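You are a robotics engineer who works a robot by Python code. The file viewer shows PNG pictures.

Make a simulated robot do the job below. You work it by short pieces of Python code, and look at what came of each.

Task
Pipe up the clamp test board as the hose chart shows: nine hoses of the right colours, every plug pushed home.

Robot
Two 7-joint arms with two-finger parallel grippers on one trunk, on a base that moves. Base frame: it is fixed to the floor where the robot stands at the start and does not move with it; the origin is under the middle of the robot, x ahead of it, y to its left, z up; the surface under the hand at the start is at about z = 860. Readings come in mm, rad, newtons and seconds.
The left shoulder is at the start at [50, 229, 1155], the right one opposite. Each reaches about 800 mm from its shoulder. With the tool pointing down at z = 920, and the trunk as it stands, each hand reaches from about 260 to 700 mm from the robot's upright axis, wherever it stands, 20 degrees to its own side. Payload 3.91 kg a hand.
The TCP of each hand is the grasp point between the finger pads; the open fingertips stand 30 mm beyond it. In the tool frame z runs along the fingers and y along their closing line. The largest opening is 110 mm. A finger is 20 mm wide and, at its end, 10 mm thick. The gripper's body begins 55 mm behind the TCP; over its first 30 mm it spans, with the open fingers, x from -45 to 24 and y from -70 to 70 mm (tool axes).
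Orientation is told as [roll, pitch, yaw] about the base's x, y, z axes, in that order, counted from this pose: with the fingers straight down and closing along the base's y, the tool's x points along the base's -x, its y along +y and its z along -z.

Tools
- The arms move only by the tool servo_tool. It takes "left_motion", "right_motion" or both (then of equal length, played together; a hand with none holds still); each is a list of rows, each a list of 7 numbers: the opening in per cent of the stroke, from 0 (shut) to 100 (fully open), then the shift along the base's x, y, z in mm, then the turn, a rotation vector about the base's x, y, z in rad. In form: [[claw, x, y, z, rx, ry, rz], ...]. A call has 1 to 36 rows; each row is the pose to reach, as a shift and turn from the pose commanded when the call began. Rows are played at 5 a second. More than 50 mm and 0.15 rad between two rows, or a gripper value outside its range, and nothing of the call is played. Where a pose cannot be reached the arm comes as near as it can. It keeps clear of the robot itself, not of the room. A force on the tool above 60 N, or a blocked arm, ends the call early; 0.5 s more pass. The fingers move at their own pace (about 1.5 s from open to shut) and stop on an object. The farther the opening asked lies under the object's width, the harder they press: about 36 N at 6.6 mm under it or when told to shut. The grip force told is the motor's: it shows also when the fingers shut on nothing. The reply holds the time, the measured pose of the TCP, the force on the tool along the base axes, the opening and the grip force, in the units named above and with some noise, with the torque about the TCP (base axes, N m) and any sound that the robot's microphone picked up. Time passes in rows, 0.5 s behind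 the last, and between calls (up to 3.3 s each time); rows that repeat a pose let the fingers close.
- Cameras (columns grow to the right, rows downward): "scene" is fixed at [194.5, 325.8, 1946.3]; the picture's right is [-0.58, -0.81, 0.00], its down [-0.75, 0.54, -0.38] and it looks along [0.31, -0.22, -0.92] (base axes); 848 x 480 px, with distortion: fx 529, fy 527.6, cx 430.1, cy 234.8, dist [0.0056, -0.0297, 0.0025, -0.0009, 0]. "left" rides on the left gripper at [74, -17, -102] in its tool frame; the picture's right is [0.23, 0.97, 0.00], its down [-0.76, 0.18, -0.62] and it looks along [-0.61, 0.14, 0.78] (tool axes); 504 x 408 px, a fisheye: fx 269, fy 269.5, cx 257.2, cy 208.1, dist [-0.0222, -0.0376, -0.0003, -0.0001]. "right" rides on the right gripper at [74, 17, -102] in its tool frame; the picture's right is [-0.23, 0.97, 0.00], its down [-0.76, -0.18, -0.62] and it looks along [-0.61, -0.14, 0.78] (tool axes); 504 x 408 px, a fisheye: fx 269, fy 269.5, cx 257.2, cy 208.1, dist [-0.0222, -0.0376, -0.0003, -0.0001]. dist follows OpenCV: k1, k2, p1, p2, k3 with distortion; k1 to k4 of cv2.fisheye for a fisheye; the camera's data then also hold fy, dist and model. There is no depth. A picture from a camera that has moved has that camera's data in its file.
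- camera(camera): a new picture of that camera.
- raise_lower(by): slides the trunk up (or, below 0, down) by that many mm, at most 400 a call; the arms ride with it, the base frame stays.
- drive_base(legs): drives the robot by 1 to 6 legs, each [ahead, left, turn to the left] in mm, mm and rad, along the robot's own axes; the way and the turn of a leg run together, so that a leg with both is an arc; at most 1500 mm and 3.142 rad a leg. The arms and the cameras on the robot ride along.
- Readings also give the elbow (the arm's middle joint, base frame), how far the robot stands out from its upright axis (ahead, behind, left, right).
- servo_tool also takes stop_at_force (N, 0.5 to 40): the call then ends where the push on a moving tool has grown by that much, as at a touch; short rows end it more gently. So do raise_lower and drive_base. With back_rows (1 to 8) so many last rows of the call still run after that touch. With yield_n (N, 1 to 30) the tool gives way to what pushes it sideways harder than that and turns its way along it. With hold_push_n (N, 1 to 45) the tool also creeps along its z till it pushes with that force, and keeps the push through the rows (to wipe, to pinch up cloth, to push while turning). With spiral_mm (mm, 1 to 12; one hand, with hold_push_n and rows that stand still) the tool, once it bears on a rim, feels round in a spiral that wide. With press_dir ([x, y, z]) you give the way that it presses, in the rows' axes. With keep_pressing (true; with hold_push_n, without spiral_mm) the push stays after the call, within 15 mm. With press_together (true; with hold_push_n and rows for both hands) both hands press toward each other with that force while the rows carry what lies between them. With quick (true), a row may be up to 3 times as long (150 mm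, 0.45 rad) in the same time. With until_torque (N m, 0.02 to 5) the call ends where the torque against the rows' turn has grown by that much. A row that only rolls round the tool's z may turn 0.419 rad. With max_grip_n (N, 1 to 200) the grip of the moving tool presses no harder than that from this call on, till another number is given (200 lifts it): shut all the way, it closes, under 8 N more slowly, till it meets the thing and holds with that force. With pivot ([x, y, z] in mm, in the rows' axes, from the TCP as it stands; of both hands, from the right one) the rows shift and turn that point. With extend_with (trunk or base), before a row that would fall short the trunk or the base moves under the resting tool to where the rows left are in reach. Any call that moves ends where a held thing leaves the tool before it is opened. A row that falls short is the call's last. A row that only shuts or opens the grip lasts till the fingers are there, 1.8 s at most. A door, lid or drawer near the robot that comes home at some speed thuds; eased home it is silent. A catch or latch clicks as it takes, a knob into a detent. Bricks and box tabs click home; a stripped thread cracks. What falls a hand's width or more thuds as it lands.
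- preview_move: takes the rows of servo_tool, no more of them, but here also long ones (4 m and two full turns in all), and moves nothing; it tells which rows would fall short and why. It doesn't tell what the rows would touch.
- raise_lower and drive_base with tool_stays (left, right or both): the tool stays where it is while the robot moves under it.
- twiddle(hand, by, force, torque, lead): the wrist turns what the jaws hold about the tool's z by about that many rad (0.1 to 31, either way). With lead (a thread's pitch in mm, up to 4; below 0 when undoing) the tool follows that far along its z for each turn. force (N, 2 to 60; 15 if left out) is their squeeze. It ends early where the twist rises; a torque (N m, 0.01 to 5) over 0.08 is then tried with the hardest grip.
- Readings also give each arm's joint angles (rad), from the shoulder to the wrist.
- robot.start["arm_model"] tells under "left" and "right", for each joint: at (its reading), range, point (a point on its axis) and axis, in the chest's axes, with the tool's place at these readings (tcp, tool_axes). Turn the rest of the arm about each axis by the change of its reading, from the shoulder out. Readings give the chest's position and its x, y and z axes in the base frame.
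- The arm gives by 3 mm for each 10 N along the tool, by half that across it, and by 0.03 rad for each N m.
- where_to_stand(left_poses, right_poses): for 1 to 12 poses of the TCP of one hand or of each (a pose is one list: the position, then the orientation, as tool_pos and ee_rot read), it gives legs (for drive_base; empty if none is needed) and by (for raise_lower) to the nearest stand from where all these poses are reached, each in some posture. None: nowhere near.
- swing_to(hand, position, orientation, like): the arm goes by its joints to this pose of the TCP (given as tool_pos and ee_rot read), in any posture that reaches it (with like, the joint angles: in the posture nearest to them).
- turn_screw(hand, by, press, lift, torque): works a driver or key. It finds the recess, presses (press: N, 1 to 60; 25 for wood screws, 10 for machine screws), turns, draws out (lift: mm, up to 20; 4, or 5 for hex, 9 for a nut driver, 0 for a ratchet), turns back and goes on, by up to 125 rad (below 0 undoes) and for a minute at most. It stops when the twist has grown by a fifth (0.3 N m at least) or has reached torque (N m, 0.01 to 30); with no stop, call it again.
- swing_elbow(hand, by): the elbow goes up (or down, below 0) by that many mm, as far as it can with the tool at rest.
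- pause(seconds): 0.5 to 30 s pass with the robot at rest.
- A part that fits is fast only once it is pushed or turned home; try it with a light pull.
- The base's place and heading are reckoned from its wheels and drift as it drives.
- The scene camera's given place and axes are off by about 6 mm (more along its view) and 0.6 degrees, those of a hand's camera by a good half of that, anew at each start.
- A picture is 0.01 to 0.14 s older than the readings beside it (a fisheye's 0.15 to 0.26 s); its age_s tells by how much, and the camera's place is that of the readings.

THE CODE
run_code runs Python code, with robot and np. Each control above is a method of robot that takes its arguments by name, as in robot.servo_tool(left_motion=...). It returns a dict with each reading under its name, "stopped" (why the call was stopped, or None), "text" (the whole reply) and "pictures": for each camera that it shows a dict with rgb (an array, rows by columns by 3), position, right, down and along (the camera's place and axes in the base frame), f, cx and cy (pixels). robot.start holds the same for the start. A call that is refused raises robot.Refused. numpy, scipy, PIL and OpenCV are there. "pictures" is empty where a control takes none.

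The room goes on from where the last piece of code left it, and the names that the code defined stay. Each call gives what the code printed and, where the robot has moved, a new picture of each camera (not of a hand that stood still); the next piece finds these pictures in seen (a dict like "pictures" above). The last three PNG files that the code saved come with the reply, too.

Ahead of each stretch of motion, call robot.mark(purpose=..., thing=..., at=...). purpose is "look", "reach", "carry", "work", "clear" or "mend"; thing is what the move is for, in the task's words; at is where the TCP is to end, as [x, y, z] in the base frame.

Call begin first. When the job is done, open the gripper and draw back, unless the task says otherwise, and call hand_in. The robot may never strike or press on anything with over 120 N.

Request:
begin()

```text
The code runs in /workdir/runs/start0.
clock: 0.0
left_tool_pos: [394.4, 443.5, 1208.4]
left_ee_rot: [0.0, 0.0, -0.001]
left_ft_force: [-0.2, 0.0, 0.2]
left_ft_torque: [0.02, 0.0, 0.0]
left_gripper_width: 110.1
left_grip_force: 0.1
left_joint angles: [1.911, -0.218, 1.206, 1.503, -1.906, -2.011, -1.422]
left_elbow: [334.6, 180.1, 1264.9]
right_tool_pos: [351.0, -36.8, 1206.1]
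right_ee_rot: [0.002, -0.003, -0.001]
right_ft_force: [-0.4, -0.6, -0.1]
right_ft_torque: [0.03, -0.02, 0.0]
right_gripper_width: 109.9
right_grip_force: 0.1
right_joint angles: [2.058, 0.351, -1.344, 1.709, -1.04, 1.866, -1.649]
right_elbow: [312.7, -319.6, 1298.0]
trunk travel left (down, up): [-375.0, 128.0]
robot x, y, heading: [1.3, -1.5, 0.001]
stands out: [440.0, 295.0, 513.0, 378.0]
chest position: [-0.9, -0.7, 1155.1]
chest axes: [[1.0, 0.0, 0.0], [0.0, 1.0, 0.0], [0.0, 0.0, 1.0]]
at 0 s; pictures: scene, right, left
```

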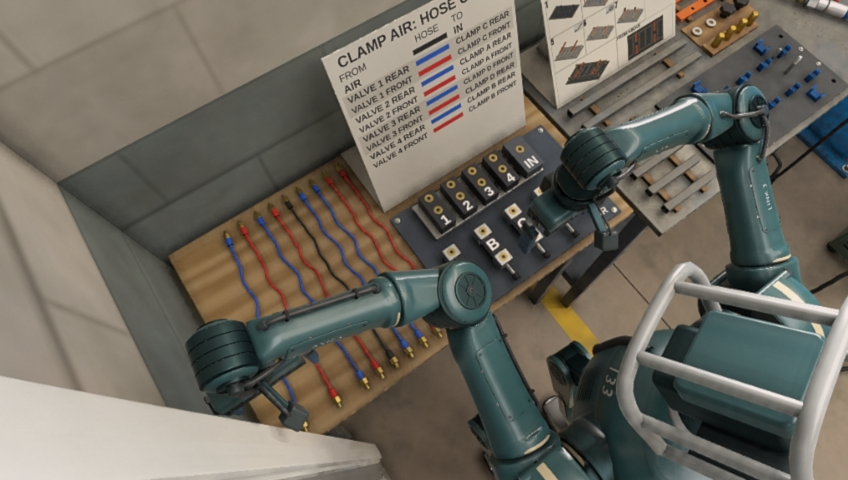

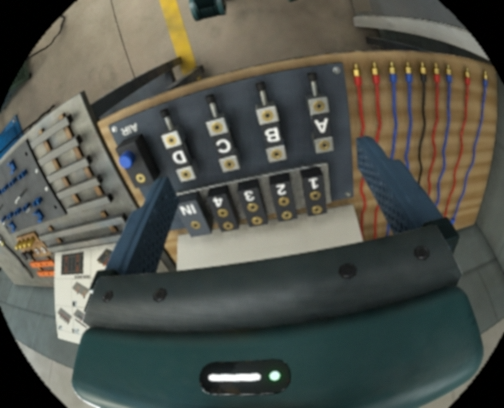

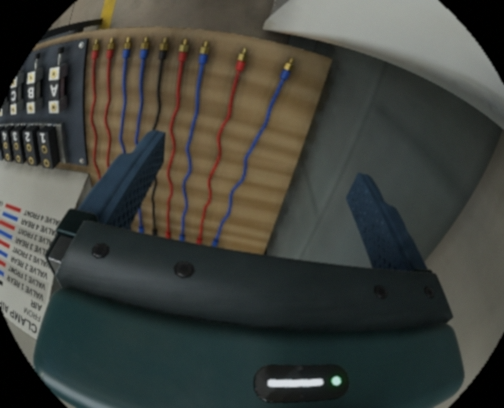

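```python
import numpy as np, cv2
from PIL import Image
S=robot.start
print(S.keys())
for k,p in S['pictures'].items():
    print(k,{a:(b if a!='rgb' else b.shape) for a,b in p.items()})
def save(img,name,box=None,sc=3):
    if box: img=img[box[1]:box[3],box[0]:box[2]]
    Image.fromarray(cv2.resize(img,None,fx=sc,fy=sc,interpolation=cv2.INTER_CUBIC)).save(name)
P=S['pictures']
save(P['scene']['rgb'],'a.png',(310,0,560,200),5)
save(P['scene']['rgb'],'b.png',(370,110,650,320),5)
save(P['right']['rgb'],'c.png',(90,40,500,260),3)
print(S['arm_model'])
```

```text
dict_keys(['stopped', 'text', 'clock', 'left_tool_pos', 'left_ee_rot', 'left_ft_force', 'left_ft_torque', 'left_gripper_width', 'left_grip_force', 'left_joint angles', 'left_elbow', 'right_tool_pos', 'right_ee_rot', 'right_ft_force', 'right_ft_torque', 'right_gripper_width', 'right_grip_force', 'right_joint angles', 'right_elbow', 'trunk travel left (down, up)', 'robot x, y, heading', 'stands out', 'chest position', 'chest axes', 'pictures', 'arm_model'])
scene {'position': array([ 194.5,  325.8, 1946.3]), 'right': array([-0.5822, -0.8131,  0.    ]), 'down': array([-0.7512,  0.5379, -0.3825]), 'along': array([ 0.311 , -0.2227, -0.9239]), 'f': 529.0, 'cx': 430.1, 'cy': 234.8, 'fy': 527.6, 'dist': array([ 0.0056, -0.0297,  0.0025, -0.0009,  0.    ]), 'model': 'radial', 'age_s': 0.101, 'rgb': (480, 848, 3)}
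right {'position': array([ 277.9,  -17.9, 1307.9]), 'right': array([0.2291, 0.9734, 0.0031]), 'down': array([ 0.7608, -0.1811,  0.6233]), 'along': array([ 0.6072, -0.1405, -0.782 ]), 'f': 269.0, 'cx': 257.2, 'cy': 208.1, 'fy': 269.5, 'dist': array([-0.0222, -0.0376, -0.0003, -0.0001]), 'model': 'fisheye', 'age_s': 0.233, 'rgb': (408, 504, 3)}
left {'position': array([ 320.3,  424.7, 1309.7]), 'right': array([-0.2254,  0.9743, -0.0012]), 'down': array([0.7616, 0.177 , 0.6233]), 'along': array([ 0.6075,  0.1397, -0.7819]), 'f': 269.0, 'cx': 257.2, 'cy': 208.1, 'fy': 269.5, 'dist': array([-0.0222, -0.0376, -0.0003, -0.0001]), 'model': 'fisheye', 'age_s': 0.199, 'rgb': (408, 504, 3)}
{'left': {'at': [1.91183, -0.21782, 1.20585, 1.50238, -1.9066, -2.0101, -1.42279], 'range': [[-1.15192, 2.96706], [-0.40143, 2.56563], [-2.56563, 2.56563], [0.03491, 2.51327], [-2.86234, 2.86234], [-2.00713, 2.00713], [-3.00197, 3.00197]], 'point': [[50.0, 164.6, 0.0], [50.0, 229.0, 0.0], [135.6, 208.9, 30.4], [336.7, 180.2, 109.3], [367.7, 260.6, 156.1], [395.0, 443.2, 242.9], [395.0, 443.2, 187.9]], 'axis': [[0.0, -1.0, 0.0], [-0.3345, 0.0, 0.9424], [-0.9201, 0.2161, -0.3266], [-0.3852, -0.3485, 0.8545], [-0.1337, -0.8951, -0.4253], [0.989, -0.1477, 0.0], [0.0, 0.0, 1.0]], 'slides': [False, False, False, False, False, False, False], 'tcp': [395.0, 443.2, 52.9], 'tool_axes': [[-1.0, 0.0003, 0.0], [0.0003, 1.0, 0.0], [0.0, 0.0, -1.0]]}, 'right': {'at': [2.05844, 0.35116, -1.34408, 1.7078, -1.04039, 1.86523, -1.64846], 'range': [[-1.15192, 2.96706], [-0.40143, 2.56563], [-2.56563, 2.56563], [0.03491, 2.51327], [-2.86234, 2.86234], [-2.00713, 2.00713], [-3.00197, 3.00197]], 'point': [[50.0, -164.6, 0.0], [50.0, -229.0, 0.0], [127.1, -261.0, 40.9], [311.0, -317.3, 143.5], [335.2, -230.1, 181.2], [350.6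, -35.6, 240.8], [350.7, -35.5, 185.8]], 'axis': [[0.0, -1.0, 0.0], [0.4685, 0.0, -0.8835], [0.8296, -0.3439, 0.4399], [-0.5248, -0.211, 0.8247], [0.0757, 0.9534, 0.2921], [-0.9968, 0.0793, -0.0007], [0.0009, 0.0019, -1.0]], 'slides': [False, False, False, False, False, False, False], 'tcp': [350.8, -35.3, 50.8], 'tool_axes': [[-1.0, 0.0017, -0.0009], [0.0017, 1.0, 0.0019], [0.0009, 0.0019, -1.0]]}}
at 0 s; pictures: a.png, b.png, c.png
```

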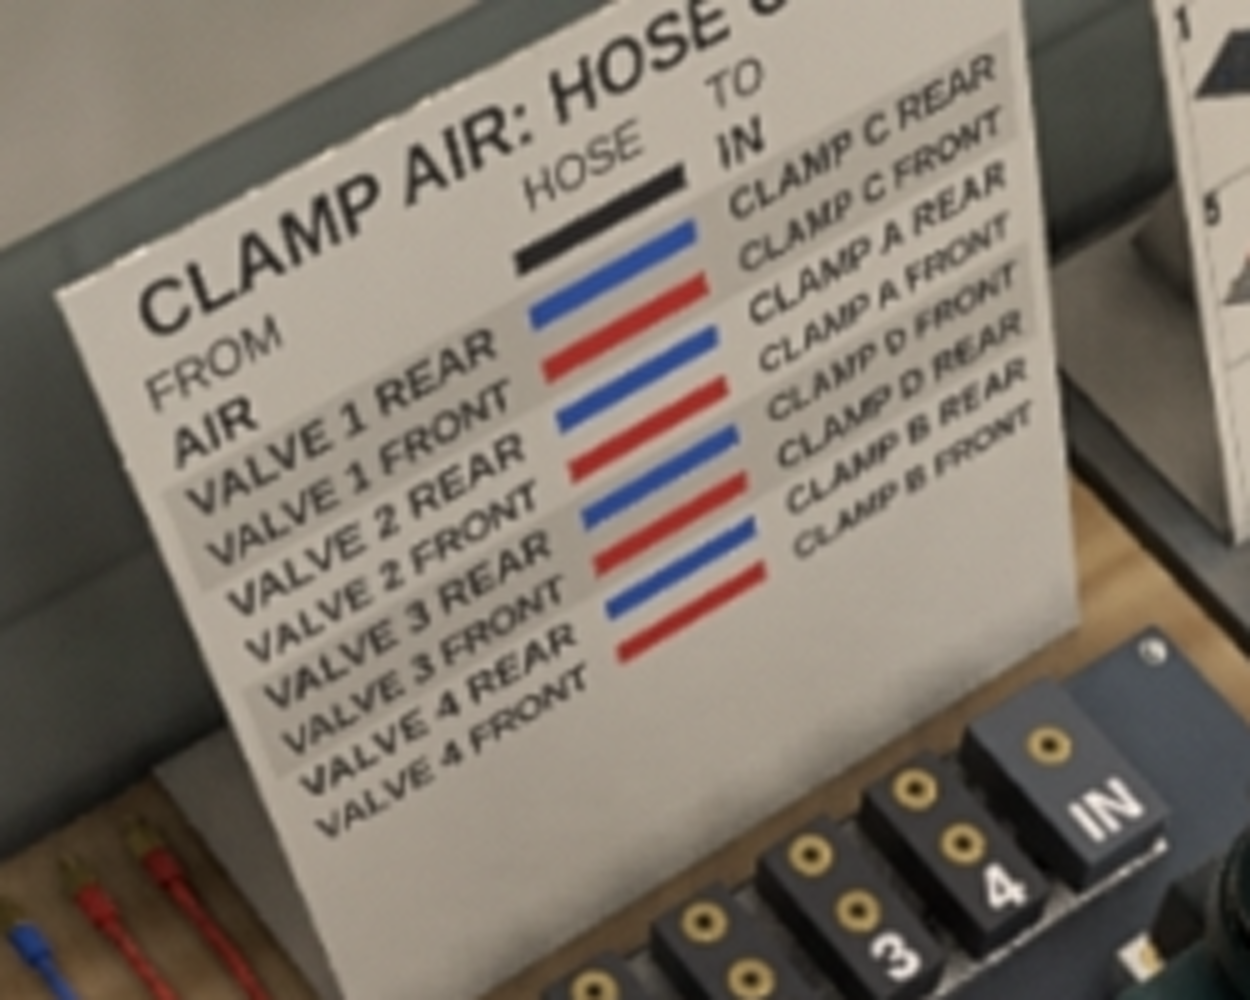

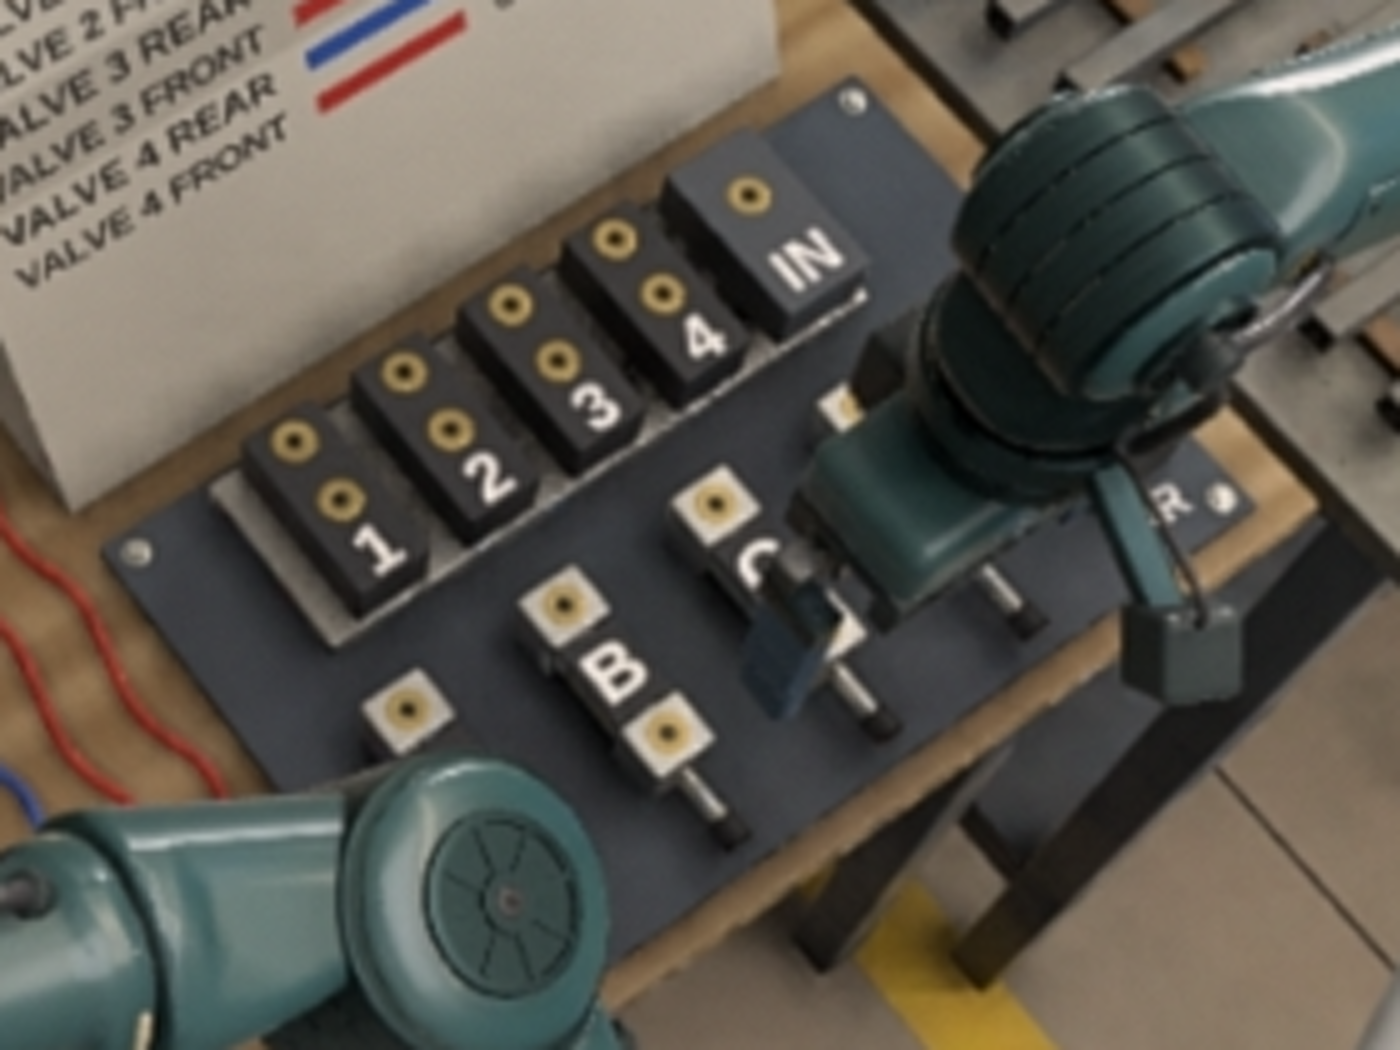

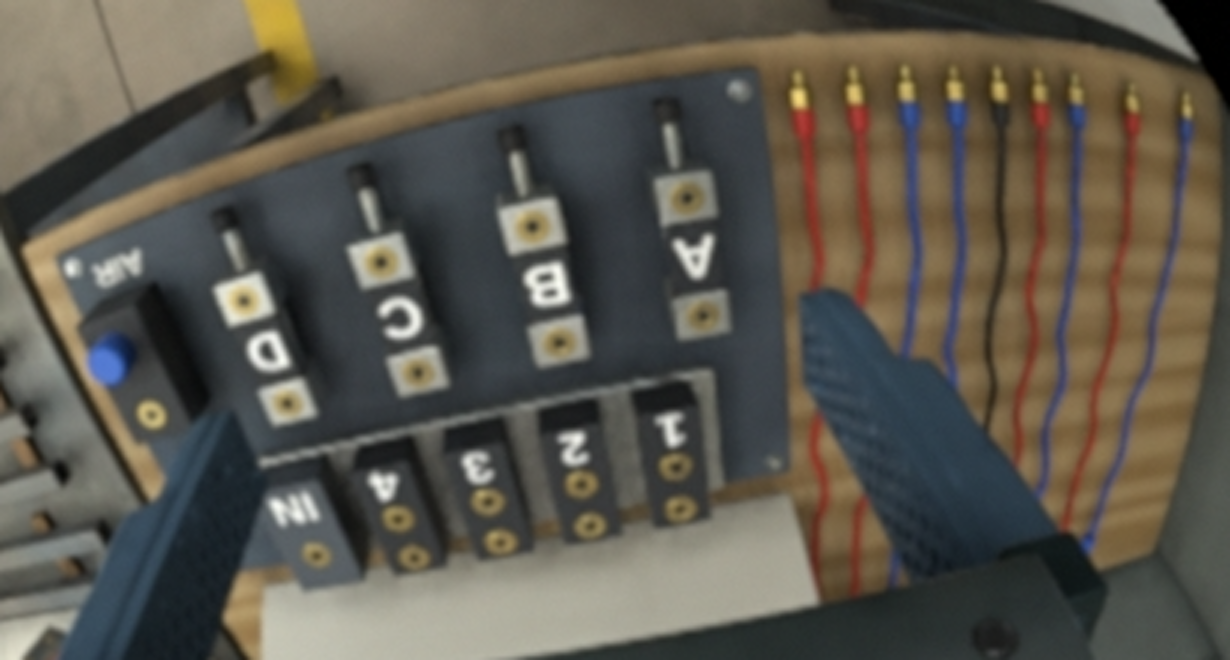

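```python
def Rcam(p): return np.array([p['right'],p['down'],p['along']],float).T
def Kof(p): return np.array([[p['f'],0,p['cx']],[0,p.get('fy',p['f']),p['cy']],[0,0,1.]])
def ray(p,uv):
    uv=np.array(uv,float).reshape(-1,1,2)
    if p['model']=='fisheye': n=cv2.fisheye.undistortPoints(uv,Kof(p),np.array(p['dist'],float))
    else: n=cv2.undistortPoints(uv,Kof(p),np.array(p['dist'],float))
    n=n.reshape(-1,2); d=np.c_[n,np.ones(len(n))]@Rcam(p).T
    d/=np.linalg.norm(d,axis=1)[:,None]
    return d if len(d)>1 else d[0]
def proj(p,X):
    X=np.array(X,float).reshape(-1,3); c=(X-p['position'])@Rcam(p)
    if p['model']=='fisheye':
        r=np.hypot(c[:,0],c[:,1]); th=np.arctan2(r,c[:,2]); k=p['dist']
        td=th*(1+k[0]*th**2+k[1]*th**4+k[2]*th**6+k[3]*th**8)
        uv=np.c_[p['f']*td*c[:,0]/np.maximum(r,1e-9)+p['cx'],p['fy']*td*c[:,1]/np.maximum(r,1e-9)+p['cy']]
    else:
        x=c[:,0]/c[:,2]; y=c[:,1]/c[:,2]; k1,k2,p1,p2,k3=p['dist']; r2=x*x+y*y
        s=1+k1*r2+k2*r2**2+k3*r2**3
        uv=np.c_[p['f']*(x*s+2*p1*x*y+p2*(r2+2*x*x))+p['cx'],p['fy']*(y*s+p1*(r2+2*y*y)+2*p2*x*y)+p['cy']]
    return uv if len(uv)>1 else uv[0]
def onz(p,uv,z):
    d=np.atleast_2d(ray(p,uv)); t=(z-p['position'][2])/d[:,2]
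    X=p['position']+d*t[:,None]
    return X if len(X)>1 else X[0]
def tri(obs):
    A=np.zeros((3,3));b=np.zeros(3);L=[]
    for p,uv in obs:
        d=ray(p,uv);M=np.eye(3)-np.outer(d,d);A+=M;b+=M@p['position'];L.append((M,p['position']))
    X=np.linalg.solve(A,b)
    return X,[round(float(np.linalg.norm(M@(X-o))),1) for M,o in L]
np.set_printoptions(precision=1,suppress=True,linewidth=160)
sb=lambda u,v:((u+.5)/5-.5+370,(v+.5)/5-.5+110)
rc=lambda u,v:((u+.5)/3-.5+90,(v+.5)/3-.5+40)
pts={'1R':((295,441),(680,510)),'1F':((340,499),(675,466)),'2R':((404,372),(590,526)),'2F':((450,430),(581,484)),'3R':((510,305),(501,542)),'3F':((557,361),(488,501)),'4R':((615,239),(413,558)),'4F':((662,294),(398,518)),'IN':((749,195),(316,555)),
'AR':((407,710),(703,315)),'BR':((564,605),(559,342)),'BF':((667,734),(532,226)),'CR':((716,504),(418,372)),'s1':((135,552),(773,463)),'s2':((1220,498),(73,267))}
for k,(a,b) in pts.items(): print(k,*tri([(P['scene'],sb(*a)),(P['right'],rc(*b))]))
def ortho(p,x0,x1,y0,y1,z,sc=2):
    xs=np.arange(x1,x0,-1/sc);ys=np.arange(y1,y0,-1/sc)
    X,Y=np.meshgrid(xs,ys,indexing='ij')
    uv=proj(p,np.c_[X.ravel(),Y.ravel(),np.full(X.size,z)]).reshape(*X.shape,2).astype(np.float32)
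    return cv2.remap(p['rgb'],uv[...,0],uv[...,1],cv2.INTER_CUBIC)
Image.fromarray(ortho(P['scene'],200,800,-250,700,860,1.5)).save('a.png')
src=np.float32([[322,58],[513,-35],[526,125],[384,212]])
M=cv2.getPerspectiveTransform(src,np.float32([[0,0],[1100,0],[1100,900],[0,900]]))
Image.fromarray(cv2.warpPerspective(P['scene']['rgb'],M,(1100,900),flags=cv2.INTER_CUBIC)).save('b.png')
save(P['left']['rgb'],'c.png',(0,20,340,260),4)
```

```text
1R [621.6  23.4 902. ] [2.4, 2.4]
1F [588.   23.5 899. ] [1.8, 1.8]
2R [621.5 -36.7 901.5] [2.6, 2.6]
2F [587.3 -36.7 899.4] [2.8, 2.8]
3R [620.9 -96.3 902.1] [3.1, 3.1]
3F [586.9 -96.9 899.7] [3.1, 3.1]
4R [ 619.3 -156.1  904.3] [3.8, 3.8]
4F [ 585.2 -156.2  902.3] [3.6, 3.6]
IN [ 600.  -219.1  907.4] [3.9, 3.9]
AR [496.5  54.3 879.6] [1.2, 1.2]
BR [497.7 -32.9 876.1] [2.1, 2.1]
BF [425.5 -33.9 867.8] [1.5, 1.5]
CR [ 497.1 -119.3  876.9] [3.0, 3.0]
s1 [639.1 100.9 849.8] [1.8, 1.8]
s2 [ 350.2 -251.9  964. ] [2.5, 2.5]
at 0 s; pictures: a.png, b.png, c.png
```

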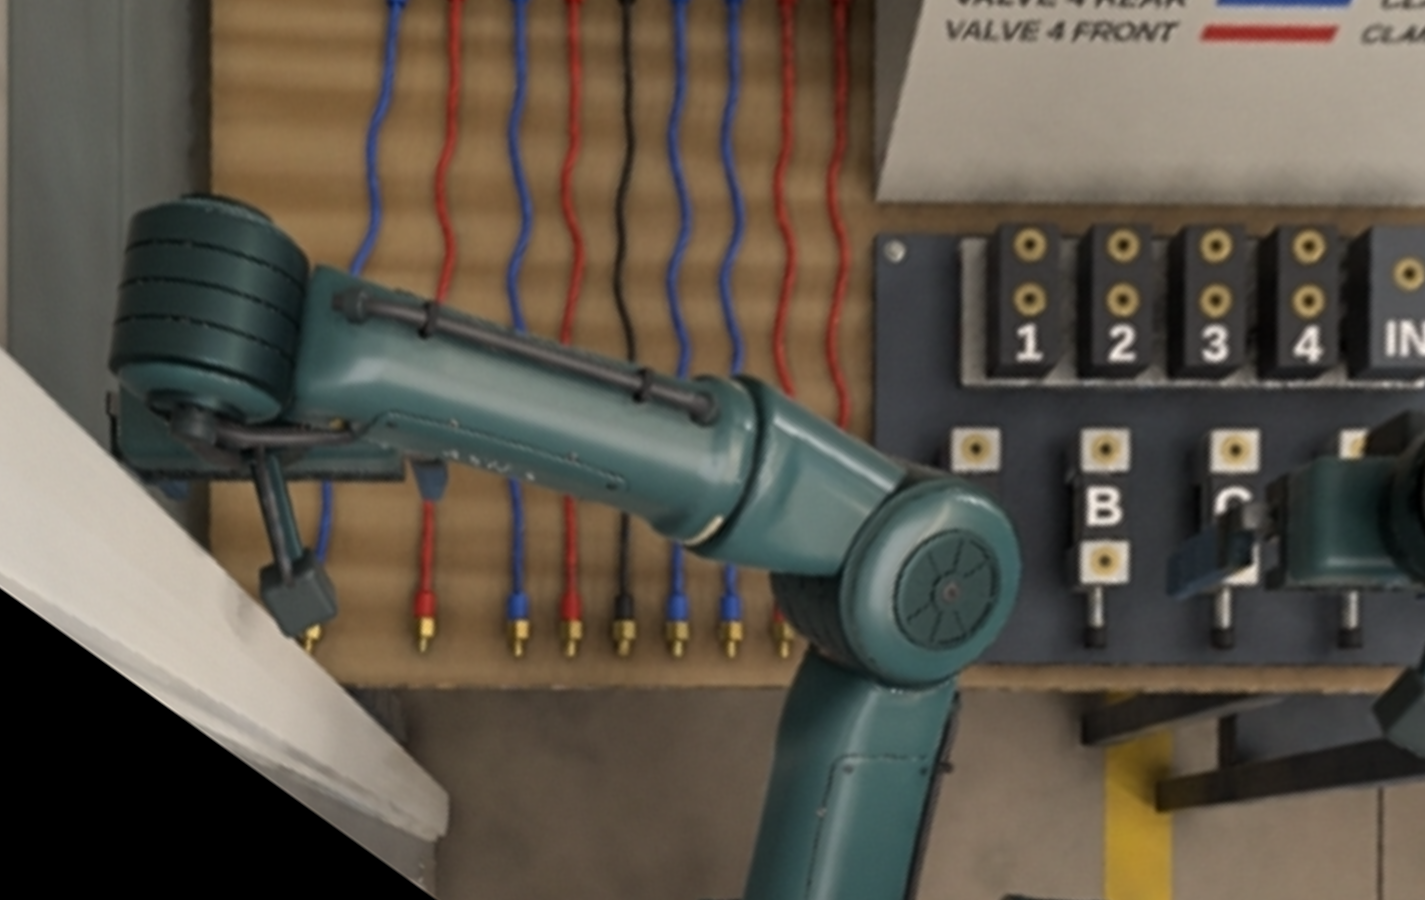

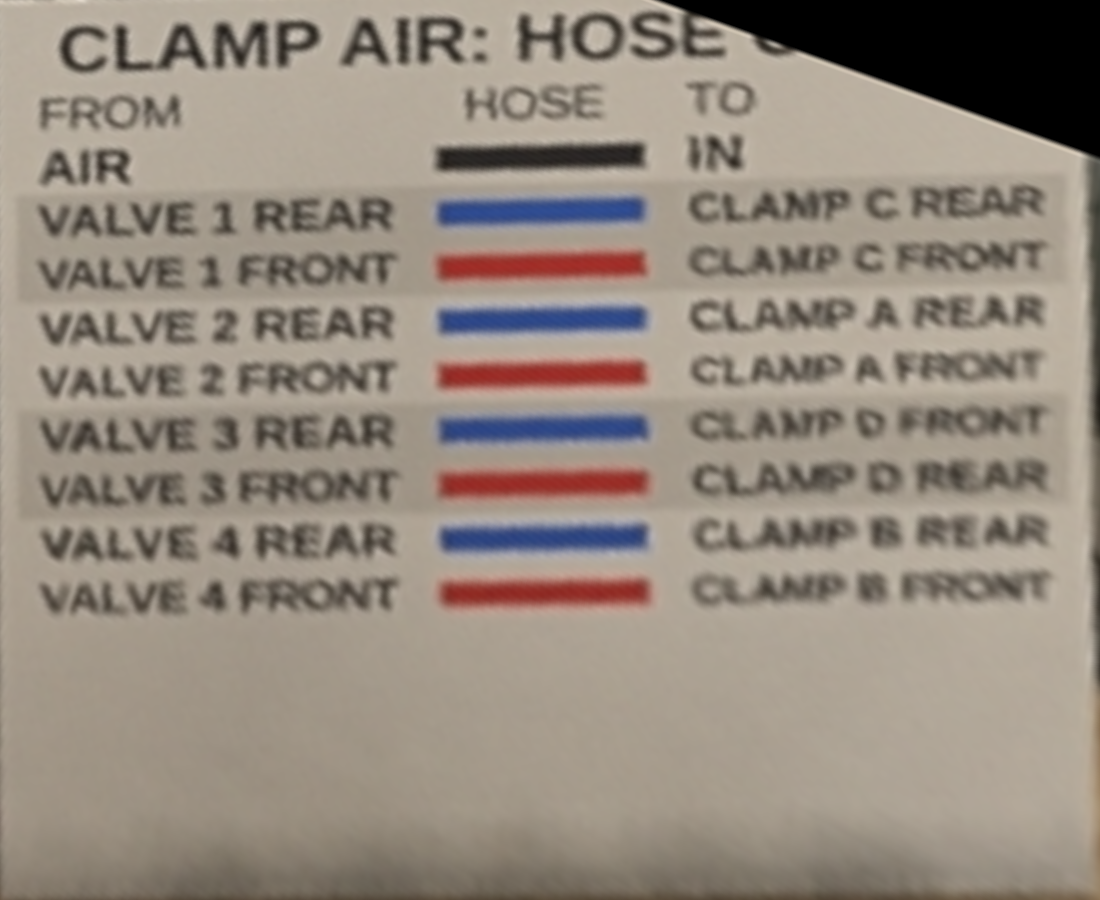

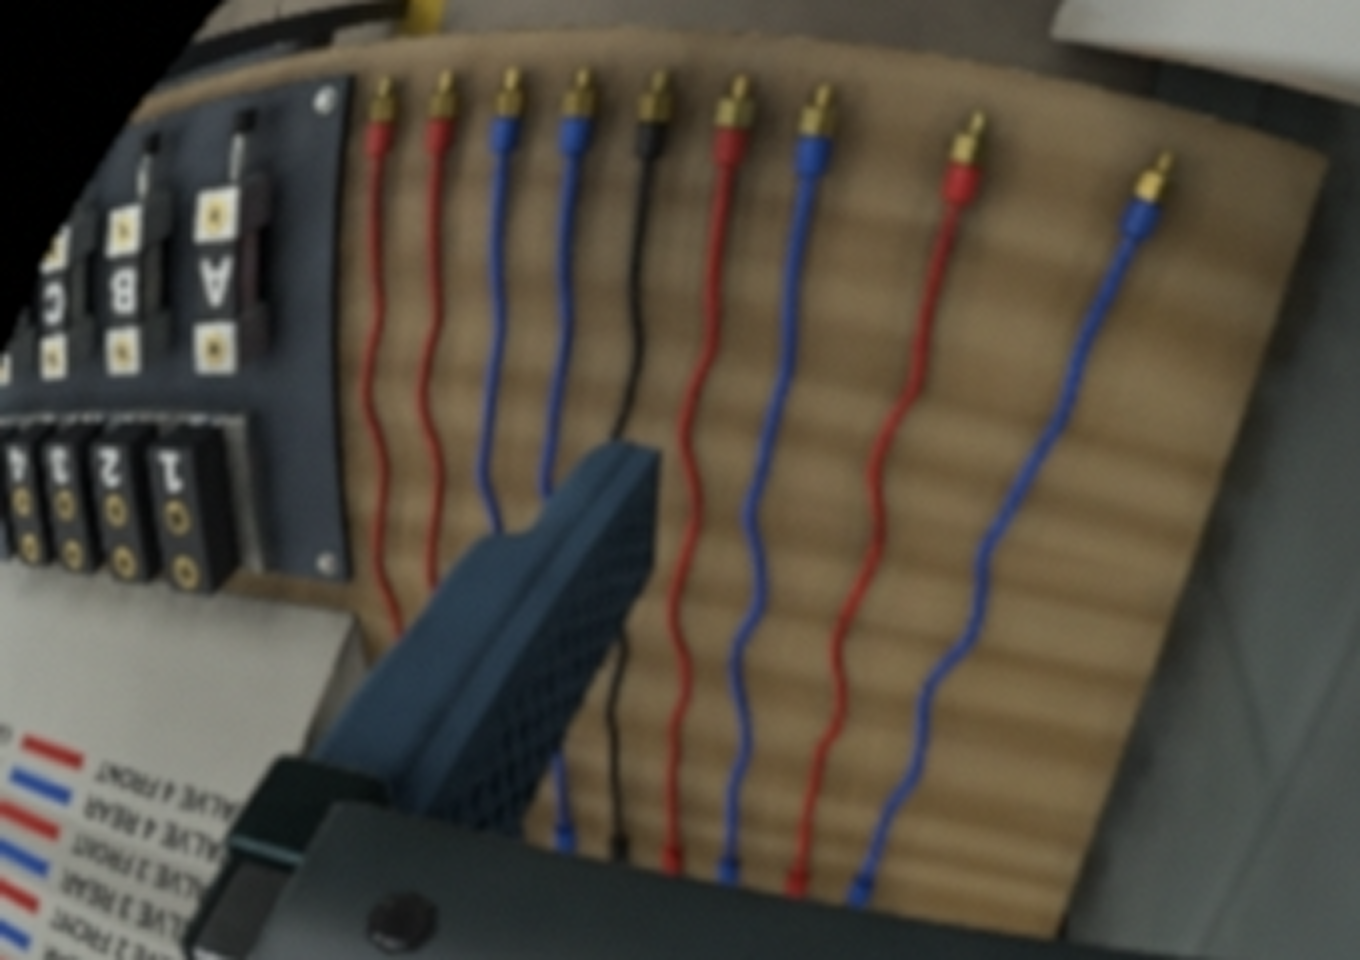

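```python
def stack(cam,n=6):
    ps=[robot.camera(camera=cam)['pictures'][cam] for i in range(n)]
    p=dict(ps[0]); p['rgb']=np.mean([q['rgb'].astype(float) for q in ps],0).round().astype(np.uint8)
    for k in ('position','right','down','along'): p[k]=np.mean([q[k] for q in ps],0)
    return p
P0={c:stack(c) for c in ('scene','left','right')}
save(P0['scene']['rgb'],'a.png',(0,200,620,480),2.5)
save(P0['scene']['rgb'],'b.png',(200,140,400,280),7)
save(P0['left']['rgb'],'c.png',None,3)
for c in P0: print(c,P0[c]['position'],P0[c]['along']*1000)
```

```text
scene [ 194.5  325.8 1946.3] [ 311.  -222.7 -923.9]
left [ 320.3  424.7 1309.7] [ 607.5  139.7 -781.9]
right [ 277.9  -17.9 1307.9] [ 607.2 -140.5 -782. ]
at 0 s; pictures: a.png, b.png, c.png
```

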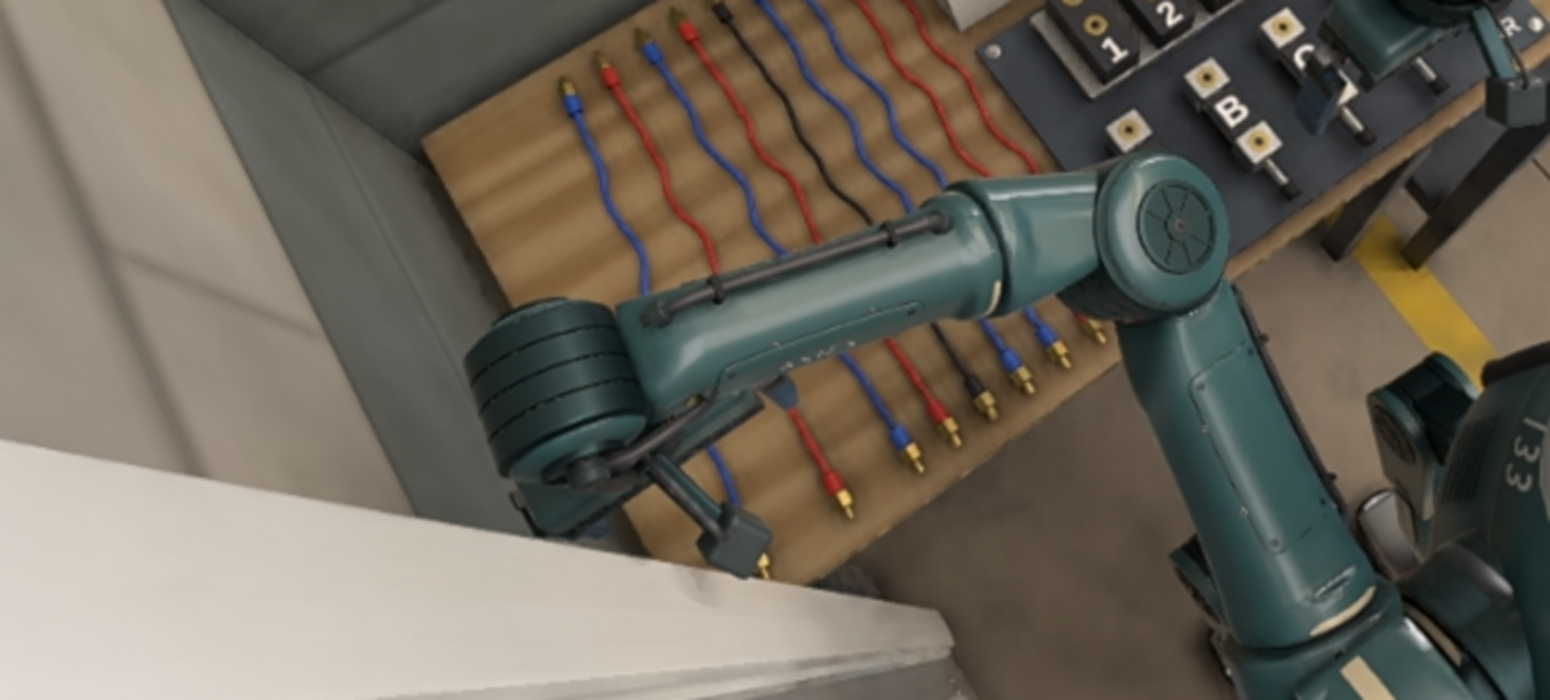

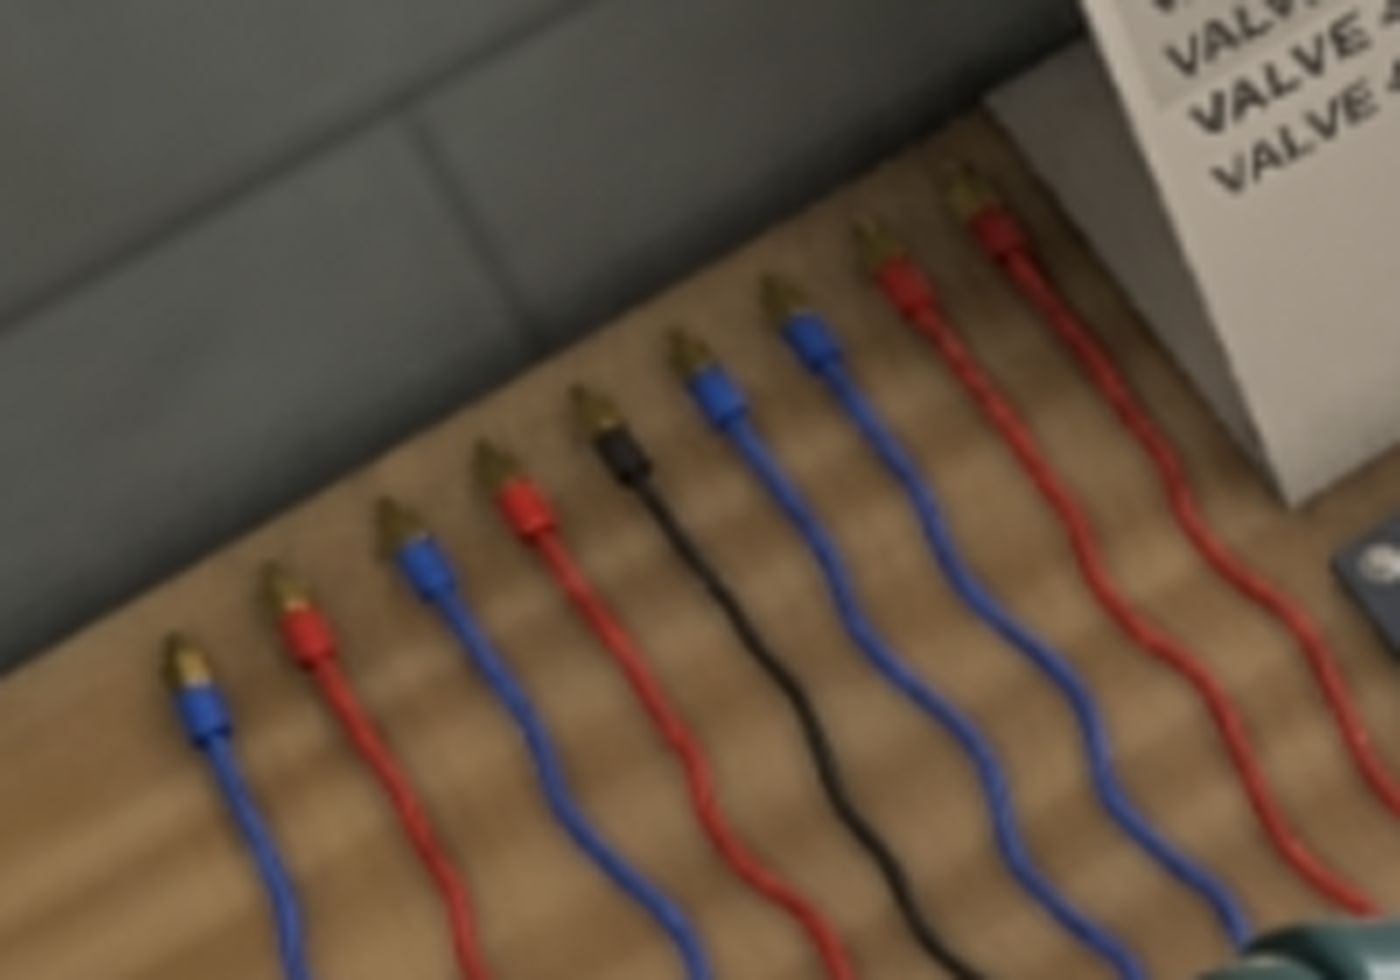

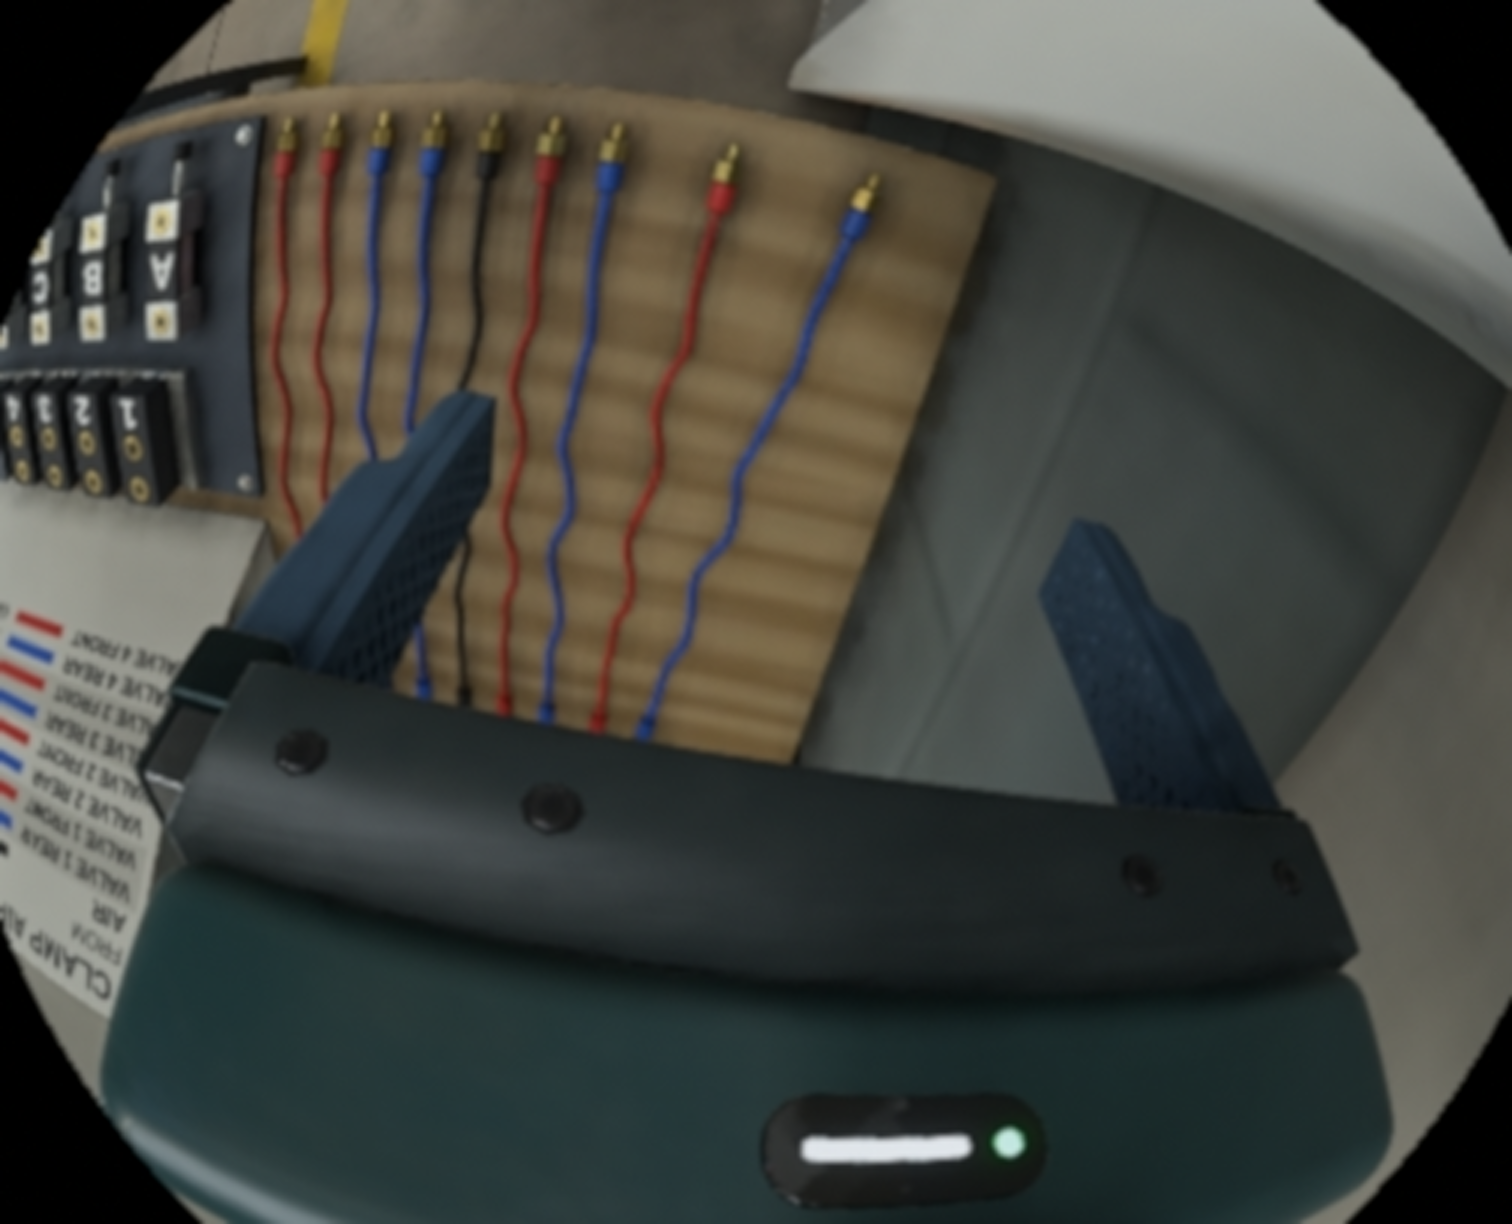

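```python
sc=P0['scene'];L0=P0['left'];R0=P0['right']
def un(u,v,s,x0=0,y0=0): return ((u+.5)/s-.5+x0,(v+.5)/s-.5+y0)
print('pillar foot',onz(sc,[un(938,610,2.5,0,200),un(953,645,2.5,0,200)],0))
print('pillar foot L',onz(L0,[un(790,88,3),un(795,68,3)],0))
for uv in [un(0,440,2.5,0,200),un(500,530,2.5,0,200),un(400,698,2.5,0,200)]:
    d=ray(sc,uv);print(d, [sc['position']+d*(z-sc['position'][2])/d[2] for z in (1200,1500,1700)])
print('table corners',onz(sc,[un(422,140,2.5,0,200),un(985,98,7,200,140),un(1293,505,7,200,140),un(1315,500,5,370,110),un(775,75,5,370,110)],860))
print(onz(L0,[un(997,178,3),un(795,762,3)],860))
# wall corner
for uv in [(60,182),(168,262),(0,143)]:
    d=ray(sc,uv);print(d, [sc['position']+d*(z-sc['position'][2])/d[2] for z in (860,1200,1500)])
# chart top-left corner: on plane y=115
d=ray(sc,(321,58));print('chart top',sc['position']+d*(115-sc['position'][1])/d[1])
Image.fromarray(ortho(sc,300,900,-400,620,866,1.5)).save('a.png')
Image.fromarray(ortho(L0,300,900,-400,620,866,1.5)).save('b.png')
Image.fromarray(ortho(R0,300,900,-400,620,866,1.5)).save('c.png')
```

```text
pillar foot [[330.5 460.    0. ]
 [281.7 467.7   0. ]]
pillar foot L [[309.7 448.    0. ]
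 [273.8 447.5   0. ]]
[ 0.4  0.4 -0.8] [array([ 621.9,  753.9, 1200. ]), array([ 450.1,  581.8, 1500. ]), array([ 335.5,  467.1, 1700. ])]
[ 0.3  0.3 -0.9] [array([ 416.7,  546.1, 1200. ]), array([ 327.4,  457.5, 1500. ]), array([ 267.8,  398.5, 1700. ])]
[ 0.2  0.4 -0.9] [array([ 371.9,  625.1, 1200. ]), array([ 300.6,  504.8, 1500. ]), array([ 253.1,  424.6, 1700. ])]
table corners [[ 853.3  557.1  860. ]
 [ 854.6  115.4  860. ]
 [ 666.7  115.2  860. ]
 [ 343.4 -346.3  860. ]
 [ 663.2 -293.1  860. ]]
[[335.2 554.5 860. ]
 [807.2 556.  860. ]]
[ 0.6  0.2 -0.7] [array([1171.7,  685.8,  860. ]), array([ 865.8,  573.2, 1200. ]), array([ 596. ,  473.7, 1500. ])]
[ 0.5  0.2 -0.8] [array([840.4, 564.2, 860. ]), array([ 638.2,  489.6, 1200. ]), array([ 459.9,  423.8, 1500. ])]
[ 0.7  0.3 -0.7] [array([1364.9,  768.9,  860. ]), array([ 998.6,  630.2, 1200. ]), array([ 675.4,  507.9, 1500. ])]
chart top [ 806.   115.  1234.6]
at 0 s; pictures: a.png, b.png, c.png
```

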